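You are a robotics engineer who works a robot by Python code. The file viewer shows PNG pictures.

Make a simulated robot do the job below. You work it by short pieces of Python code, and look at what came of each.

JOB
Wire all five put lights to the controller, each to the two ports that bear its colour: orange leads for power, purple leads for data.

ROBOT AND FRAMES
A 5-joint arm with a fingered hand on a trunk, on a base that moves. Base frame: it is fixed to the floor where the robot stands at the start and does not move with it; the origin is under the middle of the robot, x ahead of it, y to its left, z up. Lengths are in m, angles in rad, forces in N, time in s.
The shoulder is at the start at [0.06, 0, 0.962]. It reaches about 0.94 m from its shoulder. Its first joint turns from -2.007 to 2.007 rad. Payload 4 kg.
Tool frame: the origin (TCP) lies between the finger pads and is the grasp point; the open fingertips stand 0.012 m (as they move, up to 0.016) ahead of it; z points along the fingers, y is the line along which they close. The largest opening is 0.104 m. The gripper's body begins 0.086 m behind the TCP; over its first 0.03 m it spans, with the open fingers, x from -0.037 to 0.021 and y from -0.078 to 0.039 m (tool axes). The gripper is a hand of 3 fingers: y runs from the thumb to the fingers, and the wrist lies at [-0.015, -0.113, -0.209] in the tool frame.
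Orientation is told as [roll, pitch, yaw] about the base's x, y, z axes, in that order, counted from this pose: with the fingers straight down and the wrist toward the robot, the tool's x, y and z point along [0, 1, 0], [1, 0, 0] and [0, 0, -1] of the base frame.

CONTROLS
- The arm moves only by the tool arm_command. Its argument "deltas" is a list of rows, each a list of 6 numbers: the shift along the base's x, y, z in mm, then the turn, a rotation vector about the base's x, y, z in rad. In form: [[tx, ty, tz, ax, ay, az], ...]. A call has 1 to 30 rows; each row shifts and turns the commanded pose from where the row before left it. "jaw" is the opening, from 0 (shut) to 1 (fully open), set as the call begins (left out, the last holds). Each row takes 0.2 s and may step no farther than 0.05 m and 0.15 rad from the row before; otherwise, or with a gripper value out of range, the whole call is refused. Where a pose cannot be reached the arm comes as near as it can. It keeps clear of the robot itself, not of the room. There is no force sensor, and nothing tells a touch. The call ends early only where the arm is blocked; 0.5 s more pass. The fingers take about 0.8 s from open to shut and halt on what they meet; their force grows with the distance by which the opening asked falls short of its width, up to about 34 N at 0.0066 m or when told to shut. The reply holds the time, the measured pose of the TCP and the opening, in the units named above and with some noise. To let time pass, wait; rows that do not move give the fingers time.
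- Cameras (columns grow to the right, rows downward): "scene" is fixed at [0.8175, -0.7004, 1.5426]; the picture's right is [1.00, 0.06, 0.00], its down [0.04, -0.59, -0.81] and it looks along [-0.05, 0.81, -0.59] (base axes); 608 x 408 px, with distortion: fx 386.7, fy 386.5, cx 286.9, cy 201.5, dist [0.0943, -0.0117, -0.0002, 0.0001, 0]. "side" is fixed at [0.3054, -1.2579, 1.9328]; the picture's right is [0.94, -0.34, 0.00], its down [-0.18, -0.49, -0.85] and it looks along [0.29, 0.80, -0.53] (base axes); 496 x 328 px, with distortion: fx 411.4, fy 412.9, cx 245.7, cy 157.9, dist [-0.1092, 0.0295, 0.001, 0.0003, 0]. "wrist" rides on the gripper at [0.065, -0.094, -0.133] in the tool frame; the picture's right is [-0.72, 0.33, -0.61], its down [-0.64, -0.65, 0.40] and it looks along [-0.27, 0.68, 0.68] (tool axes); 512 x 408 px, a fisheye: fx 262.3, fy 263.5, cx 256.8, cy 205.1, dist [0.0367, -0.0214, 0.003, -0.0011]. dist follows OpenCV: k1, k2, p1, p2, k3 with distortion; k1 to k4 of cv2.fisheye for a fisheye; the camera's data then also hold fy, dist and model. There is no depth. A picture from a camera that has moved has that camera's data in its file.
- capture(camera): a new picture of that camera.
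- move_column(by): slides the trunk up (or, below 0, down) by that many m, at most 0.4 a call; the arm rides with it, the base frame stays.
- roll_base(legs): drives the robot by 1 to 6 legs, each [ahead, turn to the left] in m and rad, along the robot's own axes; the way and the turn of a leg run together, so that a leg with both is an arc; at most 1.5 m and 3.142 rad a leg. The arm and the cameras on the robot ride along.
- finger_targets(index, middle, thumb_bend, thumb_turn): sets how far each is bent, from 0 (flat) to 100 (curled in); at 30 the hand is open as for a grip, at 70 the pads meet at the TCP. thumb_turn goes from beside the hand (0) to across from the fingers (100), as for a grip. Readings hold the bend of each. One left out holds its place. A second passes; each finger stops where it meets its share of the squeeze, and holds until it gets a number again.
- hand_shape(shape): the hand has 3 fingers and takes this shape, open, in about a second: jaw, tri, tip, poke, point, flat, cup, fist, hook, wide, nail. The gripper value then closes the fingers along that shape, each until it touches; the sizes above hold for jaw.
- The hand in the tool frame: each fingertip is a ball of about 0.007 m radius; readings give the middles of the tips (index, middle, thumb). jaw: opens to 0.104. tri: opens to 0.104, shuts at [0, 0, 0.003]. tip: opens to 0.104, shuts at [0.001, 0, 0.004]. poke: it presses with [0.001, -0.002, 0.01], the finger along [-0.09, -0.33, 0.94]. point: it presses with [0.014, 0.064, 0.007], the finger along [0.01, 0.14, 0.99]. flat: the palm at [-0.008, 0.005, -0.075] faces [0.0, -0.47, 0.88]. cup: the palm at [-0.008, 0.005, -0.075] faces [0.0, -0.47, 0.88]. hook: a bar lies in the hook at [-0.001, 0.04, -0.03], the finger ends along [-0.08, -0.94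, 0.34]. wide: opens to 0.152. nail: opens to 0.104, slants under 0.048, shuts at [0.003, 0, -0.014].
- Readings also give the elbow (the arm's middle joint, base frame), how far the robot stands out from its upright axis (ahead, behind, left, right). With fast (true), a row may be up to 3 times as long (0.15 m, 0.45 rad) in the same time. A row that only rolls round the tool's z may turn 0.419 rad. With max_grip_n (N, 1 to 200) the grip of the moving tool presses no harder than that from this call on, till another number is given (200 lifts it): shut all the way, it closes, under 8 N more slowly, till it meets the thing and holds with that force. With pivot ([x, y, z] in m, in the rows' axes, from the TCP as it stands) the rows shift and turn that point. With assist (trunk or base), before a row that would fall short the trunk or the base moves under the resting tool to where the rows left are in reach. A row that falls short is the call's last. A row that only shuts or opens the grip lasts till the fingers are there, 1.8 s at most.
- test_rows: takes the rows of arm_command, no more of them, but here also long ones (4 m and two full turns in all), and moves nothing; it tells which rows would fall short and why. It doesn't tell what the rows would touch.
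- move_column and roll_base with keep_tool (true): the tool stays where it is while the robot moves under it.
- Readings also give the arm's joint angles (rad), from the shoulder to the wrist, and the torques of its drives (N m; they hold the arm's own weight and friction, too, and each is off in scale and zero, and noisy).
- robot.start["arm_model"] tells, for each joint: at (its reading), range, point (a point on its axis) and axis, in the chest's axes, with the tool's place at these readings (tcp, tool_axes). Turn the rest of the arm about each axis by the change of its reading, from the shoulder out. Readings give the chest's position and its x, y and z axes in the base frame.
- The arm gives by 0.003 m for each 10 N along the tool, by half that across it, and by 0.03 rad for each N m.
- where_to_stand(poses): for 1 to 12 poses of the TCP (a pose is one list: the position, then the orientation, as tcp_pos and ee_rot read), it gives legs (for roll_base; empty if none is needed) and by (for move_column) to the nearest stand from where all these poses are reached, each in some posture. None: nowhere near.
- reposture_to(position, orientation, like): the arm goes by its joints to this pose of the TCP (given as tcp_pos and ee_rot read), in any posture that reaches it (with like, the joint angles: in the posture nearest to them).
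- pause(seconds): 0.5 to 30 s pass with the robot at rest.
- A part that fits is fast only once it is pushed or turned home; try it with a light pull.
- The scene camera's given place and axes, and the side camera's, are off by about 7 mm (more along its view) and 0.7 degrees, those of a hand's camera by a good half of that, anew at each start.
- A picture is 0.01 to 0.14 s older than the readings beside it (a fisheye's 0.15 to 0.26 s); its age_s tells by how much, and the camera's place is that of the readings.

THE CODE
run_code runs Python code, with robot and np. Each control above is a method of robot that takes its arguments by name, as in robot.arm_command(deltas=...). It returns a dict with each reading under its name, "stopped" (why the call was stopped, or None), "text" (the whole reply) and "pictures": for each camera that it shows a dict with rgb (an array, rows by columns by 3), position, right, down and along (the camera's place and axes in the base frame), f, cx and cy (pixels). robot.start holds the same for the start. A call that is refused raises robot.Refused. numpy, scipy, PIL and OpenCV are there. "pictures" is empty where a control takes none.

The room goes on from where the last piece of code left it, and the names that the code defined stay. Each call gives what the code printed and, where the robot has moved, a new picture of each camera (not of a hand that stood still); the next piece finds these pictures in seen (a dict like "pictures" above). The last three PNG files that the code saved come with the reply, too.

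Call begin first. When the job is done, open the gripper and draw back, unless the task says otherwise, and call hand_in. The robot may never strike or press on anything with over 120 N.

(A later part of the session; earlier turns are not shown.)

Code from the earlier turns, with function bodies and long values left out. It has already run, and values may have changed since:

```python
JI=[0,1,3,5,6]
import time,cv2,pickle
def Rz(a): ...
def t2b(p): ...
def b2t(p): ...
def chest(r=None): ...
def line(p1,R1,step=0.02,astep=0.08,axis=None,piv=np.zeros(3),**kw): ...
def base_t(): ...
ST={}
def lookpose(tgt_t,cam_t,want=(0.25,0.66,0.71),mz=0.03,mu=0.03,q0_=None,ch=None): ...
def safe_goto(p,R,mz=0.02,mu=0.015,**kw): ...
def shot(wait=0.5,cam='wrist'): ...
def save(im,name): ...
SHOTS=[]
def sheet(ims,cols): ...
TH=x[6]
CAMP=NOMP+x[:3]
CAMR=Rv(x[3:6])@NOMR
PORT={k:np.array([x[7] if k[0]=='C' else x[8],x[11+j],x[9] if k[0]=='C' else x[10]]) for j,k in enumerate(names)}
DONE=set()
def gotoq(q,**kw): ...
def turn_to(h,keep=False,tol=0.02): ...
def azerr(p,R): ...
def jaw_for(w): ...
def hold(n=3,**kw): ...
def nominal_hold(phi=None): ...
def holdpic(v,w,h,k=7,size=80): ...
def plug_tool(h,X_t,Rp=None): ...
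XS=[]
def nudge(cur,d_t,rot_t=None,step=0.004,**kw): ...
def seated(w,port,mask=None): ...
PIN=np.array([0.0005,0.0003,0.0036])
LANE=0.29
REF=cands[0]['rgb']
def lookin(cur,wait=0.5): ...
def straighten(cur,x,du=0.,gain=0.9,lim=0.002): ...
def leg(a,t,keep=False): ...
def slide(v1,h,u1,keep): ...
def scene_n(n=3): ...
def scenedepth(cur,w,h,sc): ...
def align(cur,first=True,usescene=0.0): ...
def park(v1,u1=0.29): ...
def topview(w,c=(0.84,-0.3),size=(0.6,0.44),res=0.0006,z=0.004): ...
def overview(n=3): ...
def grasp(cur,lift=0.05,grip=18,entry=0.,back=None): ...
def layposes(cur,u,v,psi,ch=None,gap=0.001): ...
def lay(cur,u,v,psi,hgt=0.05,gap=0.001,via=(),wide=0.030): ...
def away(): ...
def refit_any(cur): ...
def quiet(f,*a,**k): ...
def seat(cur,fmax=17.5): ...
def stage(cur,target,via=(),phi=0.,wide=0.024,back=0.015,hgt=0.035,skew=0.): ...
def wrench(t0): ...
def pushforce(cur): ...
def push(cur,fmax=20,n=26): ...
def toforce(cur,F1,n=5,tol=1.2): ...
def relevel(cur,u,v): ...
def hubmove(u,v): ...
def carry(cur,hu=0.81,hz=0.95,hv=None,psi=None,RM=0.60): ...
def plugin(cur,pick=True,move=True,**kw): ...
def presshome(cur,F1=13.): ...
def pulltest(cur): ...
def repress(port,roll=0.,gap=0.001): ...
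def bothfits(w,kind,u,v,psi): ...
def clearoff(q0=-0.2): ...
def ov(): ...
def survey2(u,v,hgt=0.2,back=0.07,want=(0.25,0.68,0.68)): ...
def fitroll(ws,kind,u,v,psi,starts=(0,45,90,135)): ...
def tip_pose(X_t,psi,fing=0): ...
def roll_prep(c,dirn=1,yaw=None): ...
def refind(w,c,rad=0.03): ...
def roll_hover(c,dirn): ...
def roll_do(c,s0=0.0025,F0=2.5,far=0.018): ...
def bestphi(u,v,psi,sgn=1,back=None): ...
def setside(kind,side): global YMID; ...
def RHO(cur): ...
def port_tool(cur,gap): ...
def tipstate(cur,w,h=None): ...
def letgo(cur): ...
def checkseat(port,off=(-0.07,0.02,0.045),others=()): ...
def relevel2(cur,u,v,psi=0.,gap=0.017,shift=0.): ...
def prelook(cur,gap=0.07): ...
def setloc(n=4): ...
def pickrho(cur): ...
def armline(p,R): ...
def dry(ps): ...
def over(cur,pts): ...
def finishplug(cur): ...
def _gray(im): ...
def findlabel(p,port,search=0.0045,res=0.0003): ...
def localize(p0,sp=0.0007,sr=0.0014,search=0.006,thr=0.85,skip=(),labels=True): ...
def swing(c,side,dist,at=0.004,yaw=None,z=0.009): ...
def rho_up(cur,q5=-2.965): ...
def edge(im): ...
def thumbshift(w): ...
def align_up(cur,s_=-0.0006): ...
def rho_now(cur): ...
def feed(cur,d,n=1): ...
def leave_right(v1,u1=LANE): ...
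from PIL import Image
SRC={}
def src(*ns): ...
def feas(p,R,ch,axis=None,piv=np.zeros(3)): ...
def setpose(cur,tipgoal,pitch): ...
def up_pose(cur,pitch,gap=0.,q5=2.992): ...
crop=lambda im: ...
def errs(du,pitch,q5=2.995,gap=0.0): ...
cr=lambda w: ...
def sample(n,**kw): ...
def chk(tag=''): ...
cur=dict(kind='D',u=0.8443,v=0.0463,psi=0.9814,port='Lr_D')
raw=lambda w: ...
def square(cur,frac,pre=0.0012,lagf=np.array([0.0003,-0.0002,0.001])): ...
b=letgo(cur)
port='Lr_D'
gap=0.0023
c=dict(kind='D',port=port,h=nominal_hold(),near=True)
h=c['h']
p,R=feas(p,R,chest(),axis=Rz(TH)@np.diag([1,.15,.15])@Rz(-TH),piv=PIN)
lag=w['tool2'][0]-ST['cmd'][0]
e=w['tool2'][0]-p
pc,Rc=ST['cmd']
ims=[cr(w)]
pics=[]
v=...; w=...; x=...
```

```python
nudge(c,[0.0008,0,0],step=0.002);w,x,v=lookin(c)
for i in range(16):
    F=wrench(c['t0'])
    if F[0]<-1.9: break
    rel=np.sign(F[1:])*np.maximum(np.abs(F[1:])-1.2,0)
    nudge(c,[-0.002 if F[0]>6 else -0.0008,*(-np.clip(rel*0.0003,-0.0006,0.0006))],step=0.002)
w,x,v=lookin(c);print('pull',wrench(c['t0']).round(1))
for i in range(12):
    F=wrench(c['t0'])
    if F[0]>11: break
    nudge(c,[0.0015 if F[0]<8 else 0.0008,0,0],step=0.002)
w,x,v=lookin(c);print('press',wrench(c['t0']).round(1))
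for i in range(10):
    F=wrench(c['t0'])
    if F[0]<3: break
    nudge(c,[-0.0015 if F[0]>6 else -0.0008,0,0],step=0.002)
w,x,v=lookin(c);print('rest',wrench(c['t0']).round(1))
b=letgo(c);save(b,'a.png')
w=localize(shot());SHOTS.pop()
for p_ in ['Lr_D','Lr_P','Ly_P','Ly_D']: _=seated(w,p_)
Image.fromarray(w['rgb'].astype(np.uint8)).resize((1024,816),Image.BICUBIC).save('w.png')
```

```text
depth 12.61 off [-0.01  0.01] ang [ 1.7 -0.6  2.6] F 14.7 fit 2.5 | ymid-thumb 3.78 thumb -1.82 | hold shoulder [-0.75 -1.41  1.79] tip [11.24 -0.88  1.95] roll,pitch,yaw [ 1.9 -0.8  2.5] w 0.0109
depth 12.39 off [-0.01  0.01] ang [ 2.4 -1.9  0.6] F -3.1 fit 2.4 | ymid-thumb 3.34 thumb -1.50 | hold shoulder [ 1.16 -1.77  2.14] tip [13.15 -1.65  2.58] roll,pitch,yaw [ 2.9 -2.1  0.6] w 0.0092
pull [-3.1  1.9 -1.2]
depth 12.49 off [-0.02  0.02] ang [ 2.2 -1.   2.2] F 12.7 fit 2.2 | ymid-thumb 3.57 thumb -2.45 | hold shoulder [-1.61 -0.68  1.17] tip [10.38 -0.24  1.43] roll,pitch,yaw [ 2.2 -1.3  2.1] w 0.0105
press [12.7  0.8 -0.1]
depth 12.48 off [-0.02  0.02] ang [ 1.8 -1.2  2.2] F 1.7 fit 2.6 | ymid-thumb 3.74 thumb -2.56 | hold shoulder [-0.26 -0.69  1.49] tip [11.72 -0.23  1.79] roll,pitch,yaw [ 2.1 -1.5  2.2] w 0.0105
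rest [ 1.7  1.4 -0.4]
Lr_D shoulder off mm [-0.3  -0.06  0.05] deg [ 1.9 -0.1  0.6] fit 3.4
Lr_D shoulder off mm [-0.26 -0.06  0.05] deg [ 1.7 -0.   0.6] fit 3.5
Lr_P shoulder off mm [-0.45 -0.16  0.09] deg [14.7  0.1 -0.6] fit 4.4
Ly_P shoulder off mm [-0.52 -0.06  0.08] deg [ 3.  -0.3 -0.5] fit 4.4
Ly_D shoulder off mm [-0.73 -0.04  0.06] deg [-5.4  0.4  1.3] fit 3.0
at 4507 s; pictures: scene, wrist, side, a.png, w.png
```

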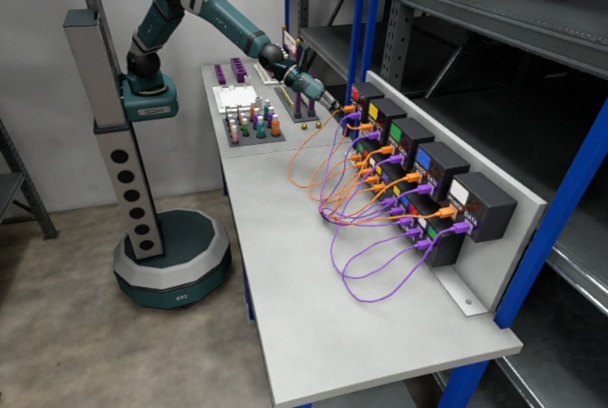

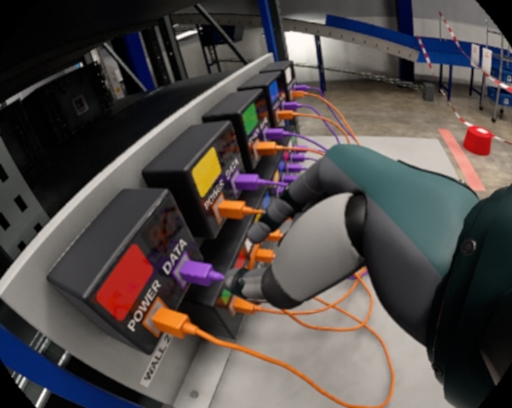

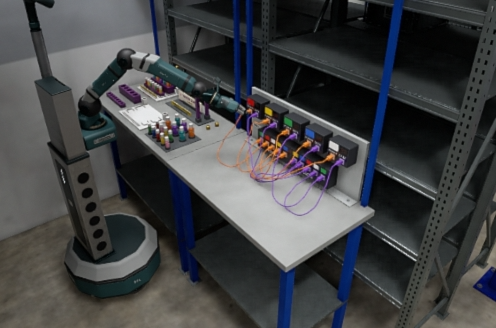

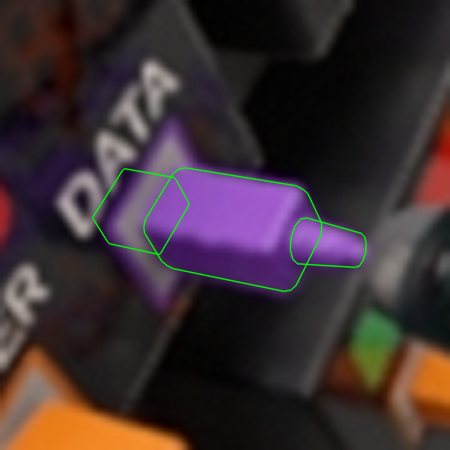

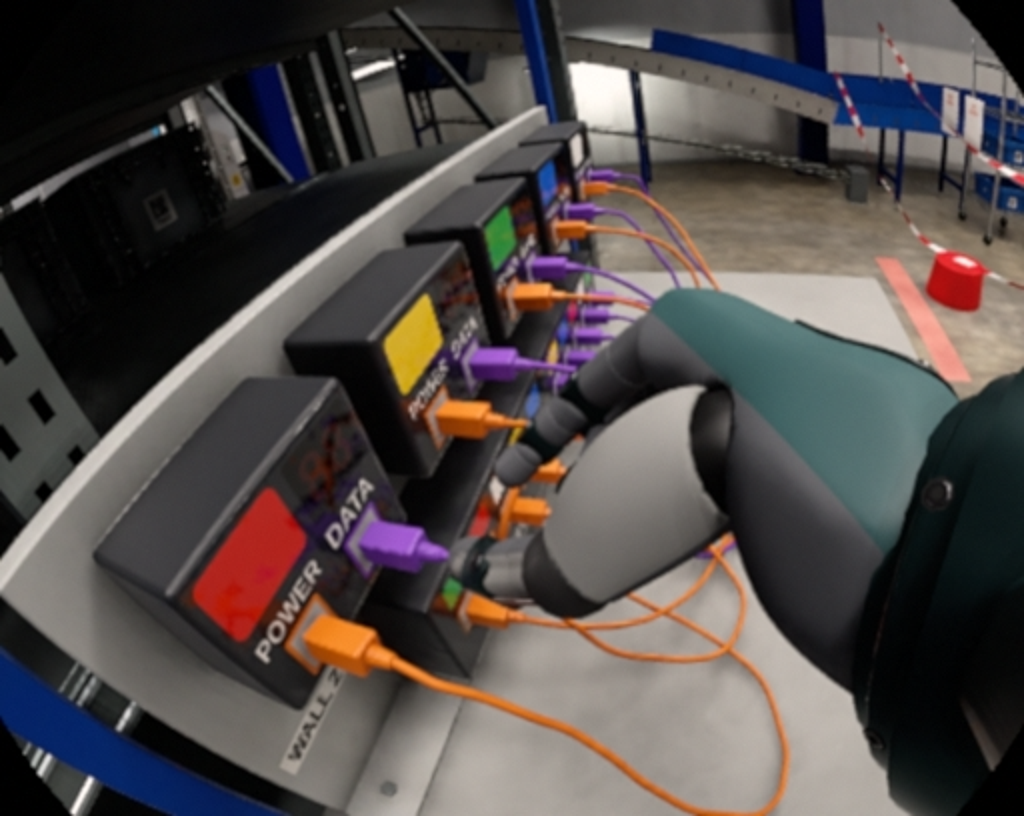

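```python
pickle.dump(dict(DONE=DONE,PORT=PORT,TH=TH,CAMP=CAMP,CAMR=CAMR,XS=XS,REF=REF),open('state.pkl','wb'))
pc,Rc=ST['cmd'];line(pc+t2b([-0.05,0.02,0.07]),Rc,step=0.012)
pc,Rc=ST['cmd'];line(pc+t2b([-0.10,0.08,0.06]),Rc,step=0.025)
gotoq([0.45,0.05,1.75,1.1,1.0])
ov()
src('lookpose','travelpose','gotoq') if all(k in SRC for k in('lookpose','travelpose','gotoq')) else print([k for k in('lookpose','travelpose','gotoq') if k in SRC])
if 'lookpose' in SRC: src('lookpose')
```

```text
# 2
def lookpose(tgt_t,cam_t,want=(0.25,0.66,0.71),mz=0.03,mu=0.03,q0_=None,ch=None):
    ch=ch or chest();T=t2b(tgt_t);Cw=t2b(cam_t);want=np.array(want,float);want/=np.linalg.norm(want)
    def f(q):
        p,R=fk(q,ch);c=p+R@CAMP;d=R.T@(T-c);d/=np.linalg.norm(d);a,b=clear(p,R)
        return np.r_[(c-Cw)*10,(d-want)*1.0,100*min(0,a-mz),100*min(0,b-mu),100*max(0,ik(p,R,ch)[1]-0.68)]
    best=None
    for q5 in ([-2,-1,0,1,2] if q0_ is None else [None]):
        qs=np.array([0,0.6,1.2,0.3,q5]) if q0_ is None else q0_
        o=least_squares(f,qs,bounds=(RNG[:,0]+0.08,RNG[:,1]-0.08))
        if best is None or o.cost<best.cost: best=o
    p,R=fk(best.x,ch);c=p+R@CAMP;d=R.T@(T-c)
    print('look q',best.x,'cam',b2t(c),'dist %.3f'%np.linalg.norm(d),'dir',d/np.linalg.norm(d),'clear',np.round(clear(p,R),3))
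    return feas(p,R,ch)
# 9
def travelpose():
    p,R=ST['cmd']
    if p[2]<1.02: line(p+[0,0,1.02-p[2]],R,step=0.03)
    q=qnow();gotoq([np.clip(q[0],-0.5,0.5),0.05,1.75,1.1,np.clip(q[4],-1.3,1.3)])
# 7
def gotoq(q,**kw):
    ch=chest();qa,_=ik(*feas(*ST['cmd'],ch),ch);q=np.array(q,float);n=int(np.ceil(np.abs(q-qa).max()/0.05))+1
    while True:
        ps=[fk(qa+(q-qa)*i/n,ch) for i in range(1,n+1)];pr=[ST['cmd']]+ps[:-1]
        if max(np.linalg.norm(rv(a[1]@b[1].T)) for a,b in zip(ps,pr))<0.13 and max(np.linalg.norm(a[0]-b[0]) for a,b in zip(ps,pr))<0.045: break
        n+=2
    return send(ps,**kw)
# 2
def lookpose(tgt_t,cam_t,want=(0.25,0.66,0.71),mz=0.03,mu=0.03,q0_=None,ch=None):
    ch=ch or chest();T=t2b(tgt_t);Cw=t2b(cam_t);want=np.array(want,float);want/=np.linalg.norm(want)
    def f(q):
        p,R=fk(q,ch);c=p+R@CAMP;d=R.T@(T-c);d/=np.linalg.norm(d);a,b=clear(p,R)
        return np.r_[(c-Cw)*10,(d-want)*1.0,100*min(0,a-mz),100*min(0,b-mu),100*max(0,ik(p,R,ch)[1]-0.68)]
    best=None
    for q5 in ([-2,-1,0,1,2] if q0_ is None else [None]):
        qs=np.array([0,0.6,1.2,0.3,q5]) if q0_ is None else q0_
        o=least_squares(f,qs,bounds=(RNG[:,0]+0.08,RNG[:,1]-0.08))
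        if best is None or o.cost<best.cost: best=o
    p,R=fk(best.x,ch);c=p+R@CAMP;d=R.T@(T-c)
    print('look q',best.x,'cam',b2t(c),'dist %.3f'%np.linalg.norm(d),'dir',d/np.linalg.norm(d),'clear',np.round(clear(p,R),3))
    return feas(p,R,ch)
at 4515 s; pictures: scene, wrist, side, o.png, s.png
```

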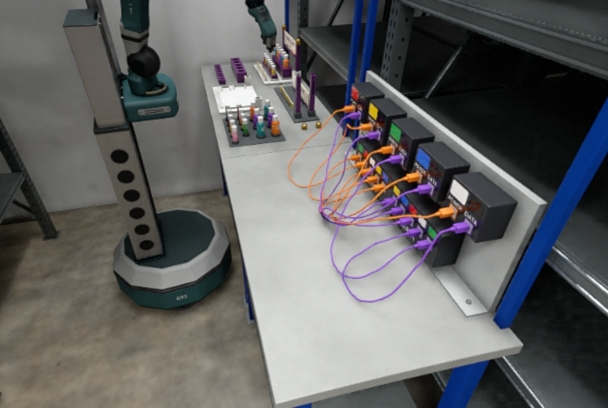

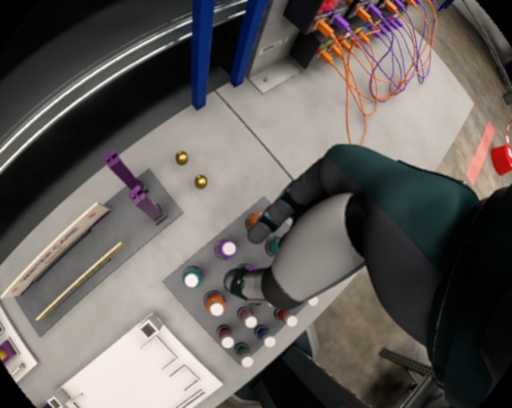

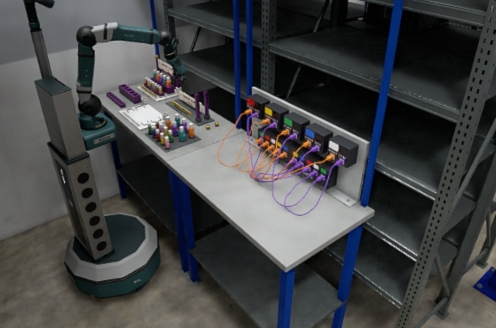

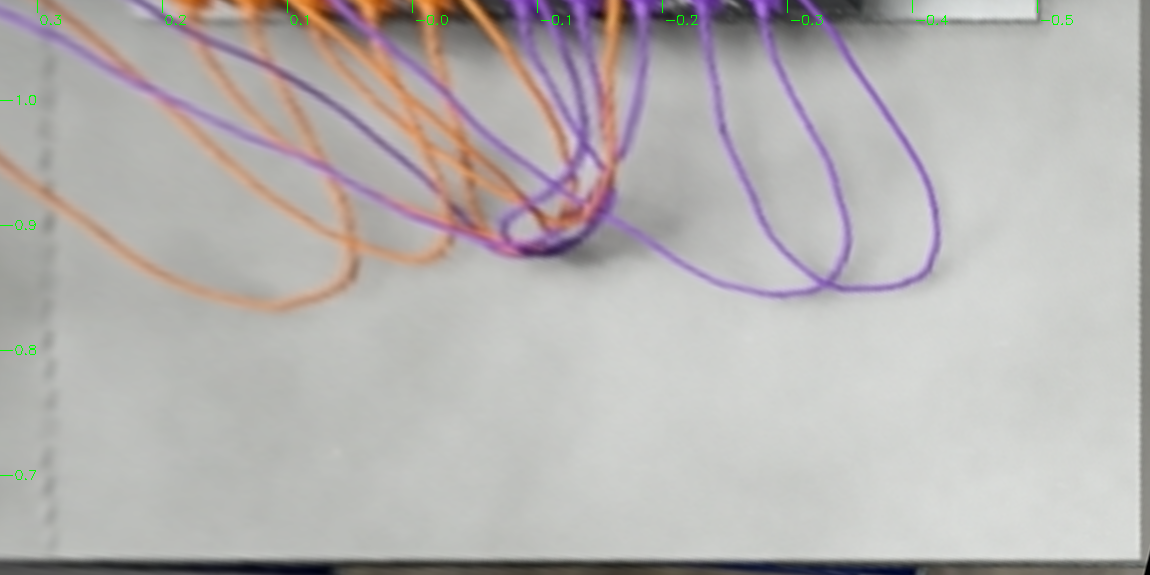

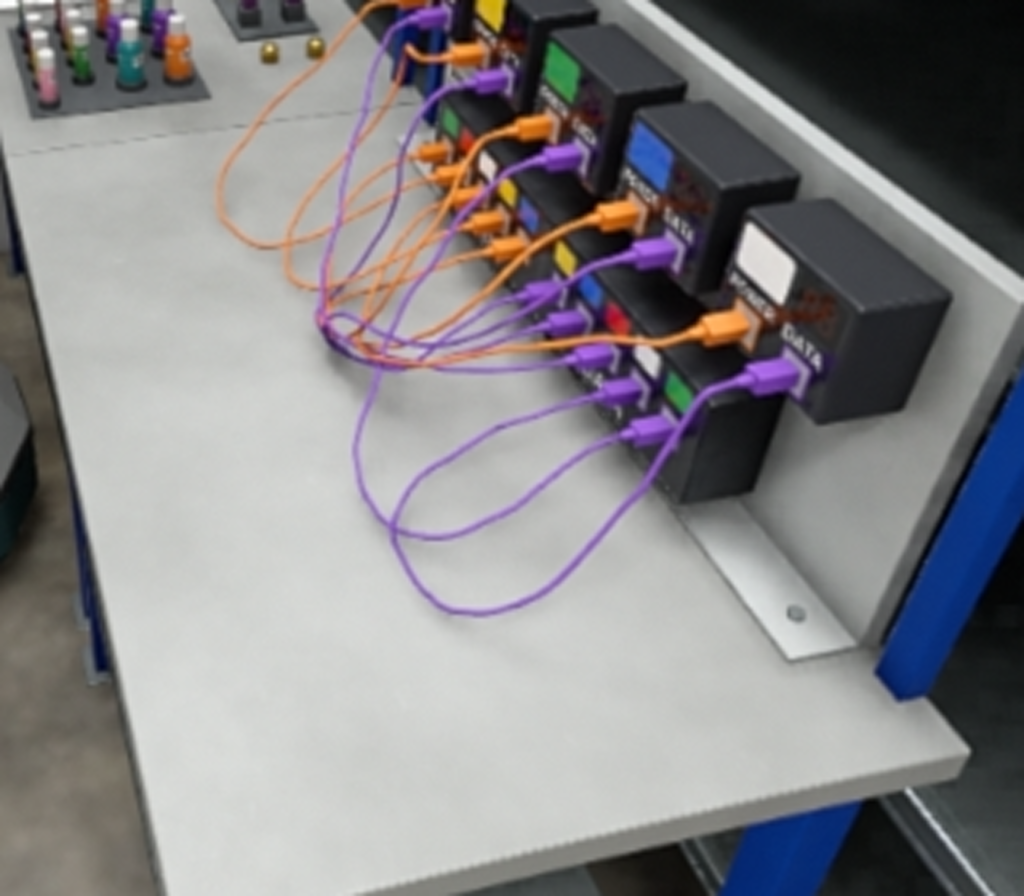

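```python
pc,Rc=ST['cmd'];print(b2t(pc))
gotoq([0.9,0.05,1.75,1.1,1.0])
leg(-0.06,0);slide(0.05,-np.pi/2,LANE,False);turn_to(0.,False,tol=0.05);print(base_t())
RES={}
def inspect_at(v0,cam,ports,tz=0.97,want=(0.2,0.70,0.68)):
    p,R=lookpose([1.04,v0,tz],cam,want=want,mz=0.235,mu=0.04)
    safe_goto(p,R,mz=0.215,mu=0.025);w=localize(shot(0.7));SHOTS.pop();ims=[]
    for k in ports:
        try:
            (x,im),t=quiet(seated,w,k);d=np.linalg.norm(t2b(PORT[k])-w['position']);print(t.strip(),'dist %.2f'%d);RES.setdefault(k,[]).append(round(x[0]*1000,2))
            im=im.copy();cv2.putText(im,k,(5,30),0,1,(255,255,0),2);ims.append(cv2.resize(im,(300,300)))
        except Exception as e: print(k,'not seen')
    return w,ims
w,ims=inspect_at(0.0,[0.90,0.02,1.17],['Cg_P','Cr_P','Cw_P','Cy_P','Cb_P','Lr_D','Ly_P','Ly_D','Lg_P'])
save(sheet(ims,5),'a.png');Image.fromarray(w['rgb'].astype(np.uint8)).resize((1280,1020),Image.BICUBIC).save('w.png')
```

```text
[0.8584 0.5159 1.1581]
[ 0.3157  0.0518 -0.0211]
look q [ 0.1957  0.2872  1.7246  0.3351 -0.341 ] cam [0.859  0.009  1.2027] dist 0.295 dir [0.1427 0.5158 0.8447] clear [0.235 0.04 ]
Cg_P shoulder off mm [-0.79  0.06  0.01] deg [-0.2 -0.3  0.2] fit 3.8 dist 0.34
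Cr_P shoulder off mm [-0.6   0.01 -0.01] deg [ 4.1 -1.5 -0.4] fit 4.0 dist 0.34
Cw_P shoulder off mm [-0.85  0.02 -0.  ] deg [ 3.6 -0.2  0.7] fit 4.0 dist 0.34
Cy_P shoulder off mm [ 0.96 -0.08  0.02] deg [15.4  0.3  1.6] fit 7.3 dist 0.35
Cb_P shoulder off mm [-0.71 -0.03  0.01] deg [ 5.4  0.2 -1.8] fit 4.1 dist 0.36
Lr_D shoulder off mm [-0.25  0.08  0.06] deg [0.9 0.5 0. ] fit 3.7 dist 0.27
Ly_P shoulder off mm [ 0.53  0.05 -0.  ] deg [ 6.6 -1.9 -2.5] fit 4.7 dist 0.25
Ly_D shoulder off mm [ 0. -0. -0.] deg [-1.  -1.2  0.6] fit 3.6 dist 0.25
Lg_P shoulder off mm [-1.41  0.01 -0.  ] deg [-3.4  1.2  1.5] fit 4.6 dist 0.27
at 4536 s; pictures: scene, wrist, side, a.png, w.png
```

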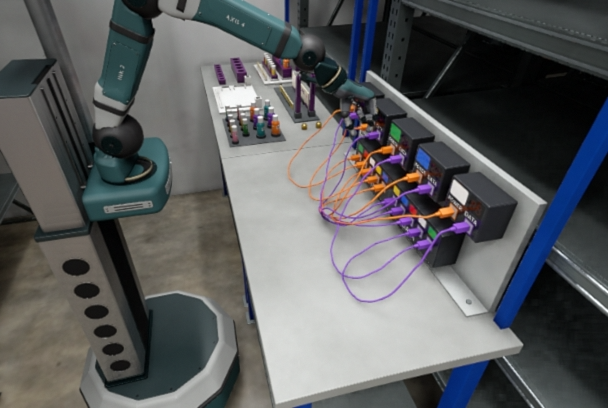

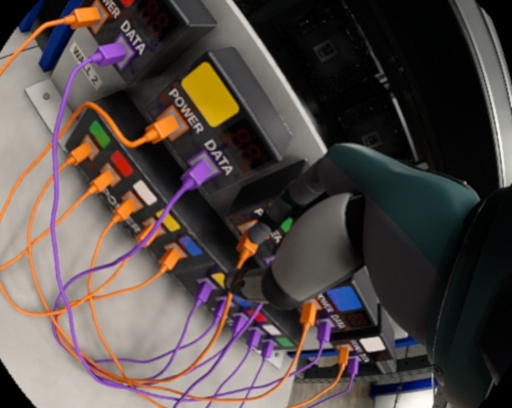

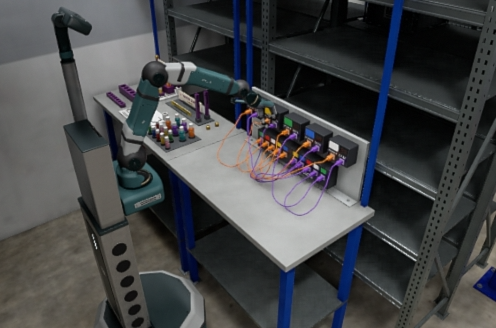

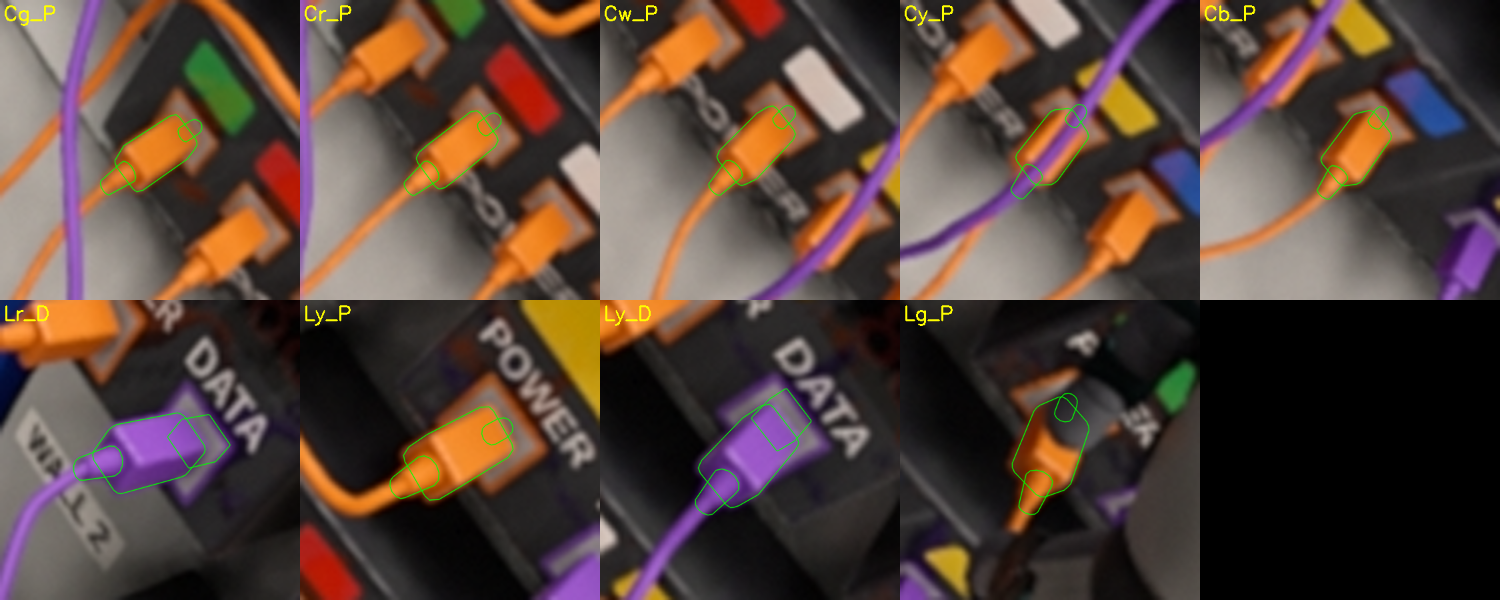

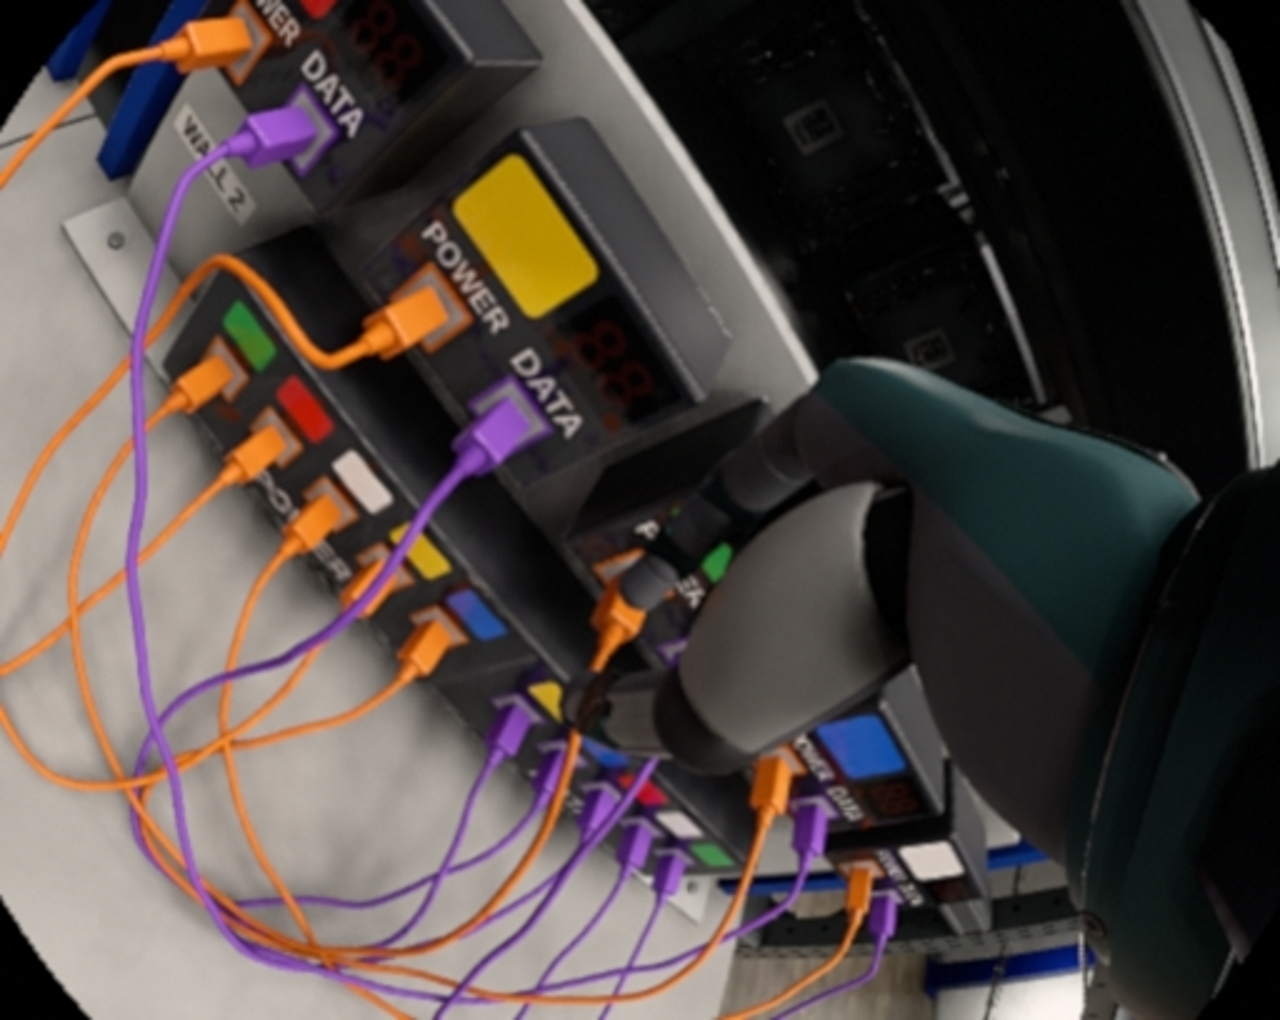

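```python
w,ims=inspect_at(-0.12,[0.90,-0.10,1.17],['Cw_P','Cy_P','Cb_P','Cy_D','Cb_D','Cr_D','Ly_P','Ly_D','Lg_P','Lg_D'])
save(sheet(ims,5),'a.png');Image.fromarray(w['rgb'].astype(np.uint8)).resize((1280,1020),Image.BICUBIC).save('w.png')
```

```text
look q [ 0.3884  0.3937  1.582   0.3498 -0.5125] cam [ 0.8674 -0.1046  1.1921] dist 0.282 dir [0.2543 0.5357 0.8052] clear [0.235 0.04 ]
Cw_P shoulder off mm [-0.73  0.01  0.  ] deg [ 5.4 -0.7  1.9] fit 3.7 dist 0.34
Cy_P shoulder off mm [-0.91 -0.   -0.  ] deg [ 3.5 -0.4  1. ] fit 3.7 dist 0.33
Cb_P shoulder off mm [-0.65  0.02 -0.  ] deg [ 4.4 -1.4 -0.3] fit 3.7 dist 0.32
Cy_D shoulder off mm [-1.05  0.01 -0.  ] deg [6.3 0.6 1.3] fit 5.6 dist 0.33
Cb_D shoulder off mm [-1.14  0.03 -0.01] deg [ 6.7 -1.3 -2. ] fit 4.8 dist 0.34
Cr_D shoulder off mm [-0.83 -0.01  0.01] deg [-0.  -0.3 -0.1] fit 3.8 dist 0.36
Ly_P shoulder off mm [0. 0. 0.] deg [-0.  0. -0.] fit nan dist 0.26
Ly_D shoulder off mm [-0.56  0.05  0.03] deg [-2.4 -0.2  0.6] fit 3.6 dist 0.24
Lg_P shoulder off mm [0.1  0.   0.01] deg [-15.   -1.4   1.5] fit 4.7 dist 0.23
Lg_D shoulder off mm [-0.57 -0.02  0.01] deg [ 2.1 -1.1 -0.6] fit 3.4 dist 0.24
at 4538 s; pictures: scene, wrist, side, a.png, w.png
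```

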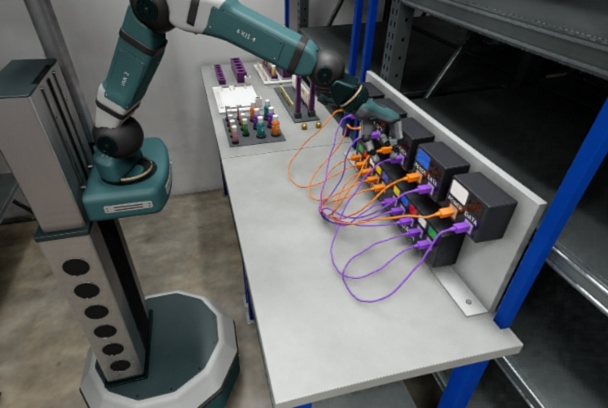

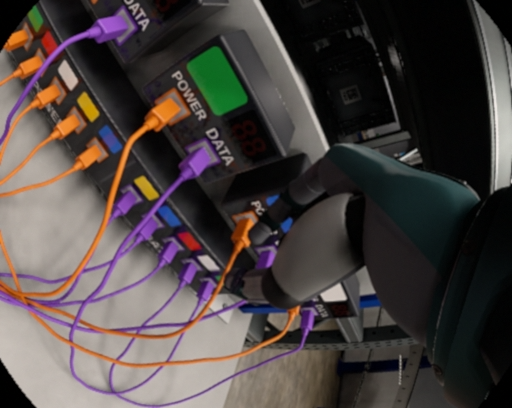

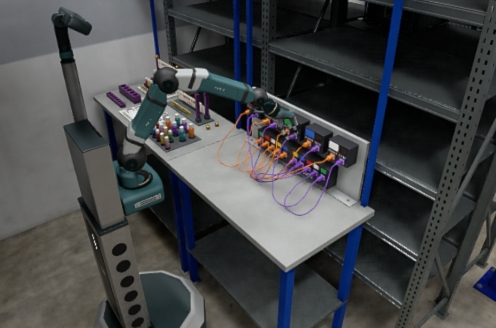

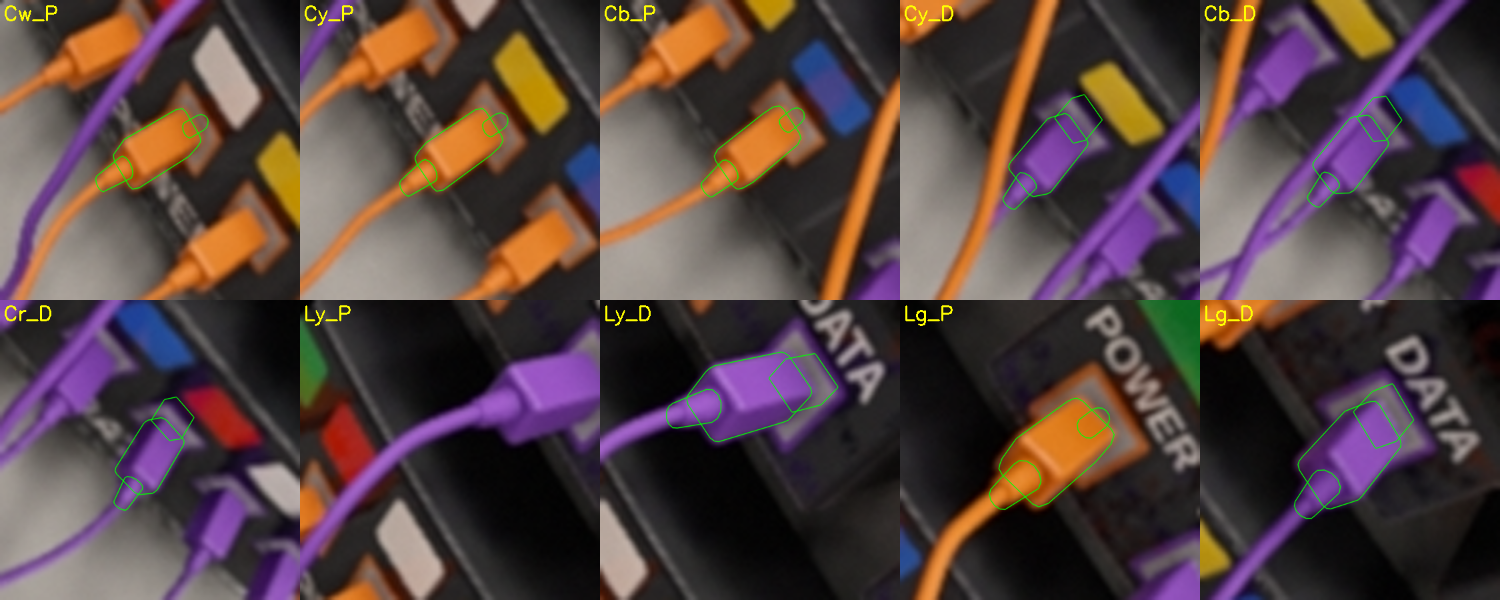

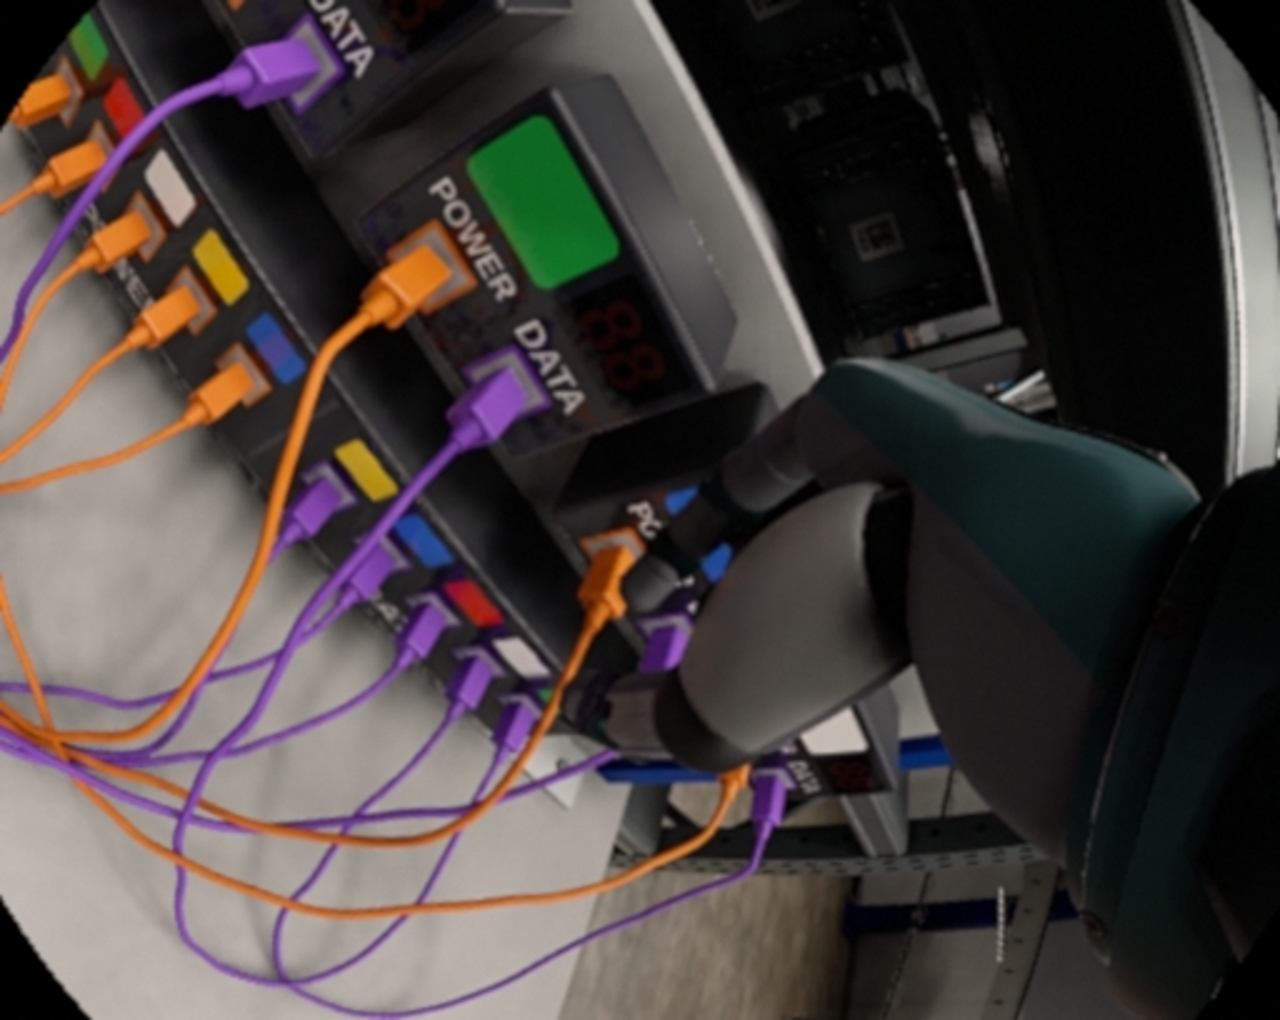

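```python
w,ims=inspect_at(-0.23,[0.90,-0.21,1.17],['Cy_D','Cb_D','Cr_D','Cw_D','Cg_D','Lg_D','Lb_P','Lb_D'])
Image.fromarray(w['rgb'].astype(np.uint8)).resize((1280,1020),Image.BICUBIC).save('w.png')
w,ims2=inspect_at(-0.36,[0.90,-0.33,1.17],['Cr_D','Cw_D','Cg_D','Lb_D','Lw_P','Lw_D'])
save(sheet(ims+ims2,5),'a.png');Image.fromarray(w['rgb'].astype(np.uint8)).resize((1280,1020),Image.BICUBIC).save('w2.png')
```

```text
look q [ 0.533   0.5615  1.3217  0.4589 -0.6724] cam [ 0.8753 -0.2099  1.1867] dist 0.273 dir [0.3153 0.5829 0.7489] clear [0.235 0.04 ]
Cy_D shoulder off mm [-1.52 -0.02 -0.  ] deg [-2.   0.7  0.8] fit 4.4 dist 0.32
Cb_D shoulder off mm [-1.91 -0.03 -0.  ] deg [-1.6 -0.2 -1.7] fit 4.0 dist 0.32
Cr_D shoulder off mm [-1.52  0.02 -0.01] deg [-0.5  0.1 -0.8] fit 4.4 dist 0.32
Cw_D shoulder off mm [-0.19  0.07 -0.01] deg [-10.1  -5.1   2.4] fit 6.1 dist 0.33
Cg_D shoulder off mm [-2.26 -0.06  0.03] deg [ 5.4  0.1 -1.8] fit 5.4 dist 0.34
Lg_D shoulder off mm [-0.79  0.06  0.03] deg [-0.8 -1.1 -1.5] fit 3.7 dist 0.23
Lb_P shoulder off mm [ 0.1  -0.11  0.06] deg [ 6.4 -1.3  0.3] fit 4.5 dist 0.22
Lb_D shoulder off mm [-0.43 -0.07  0.05] deg [ 2.1 -0.   0.7] fit 3.5 dist 0.24
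look q [ 0.67    0.8281  0.8813  0.616  -0.7832] cam [ 0.883  -0.3261  1.1797] dist 0.264 dir [0.3467 0.6038 0.7178] clear [0.235 0.04 ]
Cr_D shoulder off mm [-1.1  -0.01  0.  ] deg [-11.2  -0.3   1.5] fit 5.5 dist 0.31
Cw_D shoulder off mm [-0.84  0.02  0.  ] deg [-4.7 -0.7 -0.1] fit 3.3 dist 0.31
Cg_D shoulder off mm [-1.09  0.02 -0.  ] deg [ 3.1  0.2 -0.4] fit 4.1 dist 0.31
Lb_D shoulder off mm [0.37 0.01 0.  ] deg [ 0.2 -1.7  0.2] fit 3.7 dist 0.21
Lw_P shoulder off mm [-0.4  -0.2   0.12] deg [16.  -0.1 -0. ] fit 4.5 dist 0.22
Lw_D shoulder off mm [ 0.18 -0.03  0.03] deg [-1.5 -1.5  2.1] fit 4.5 dist 0.24
at 4542 s; pictures: scene, wrist, side, w.png, a.png, w2.png
```

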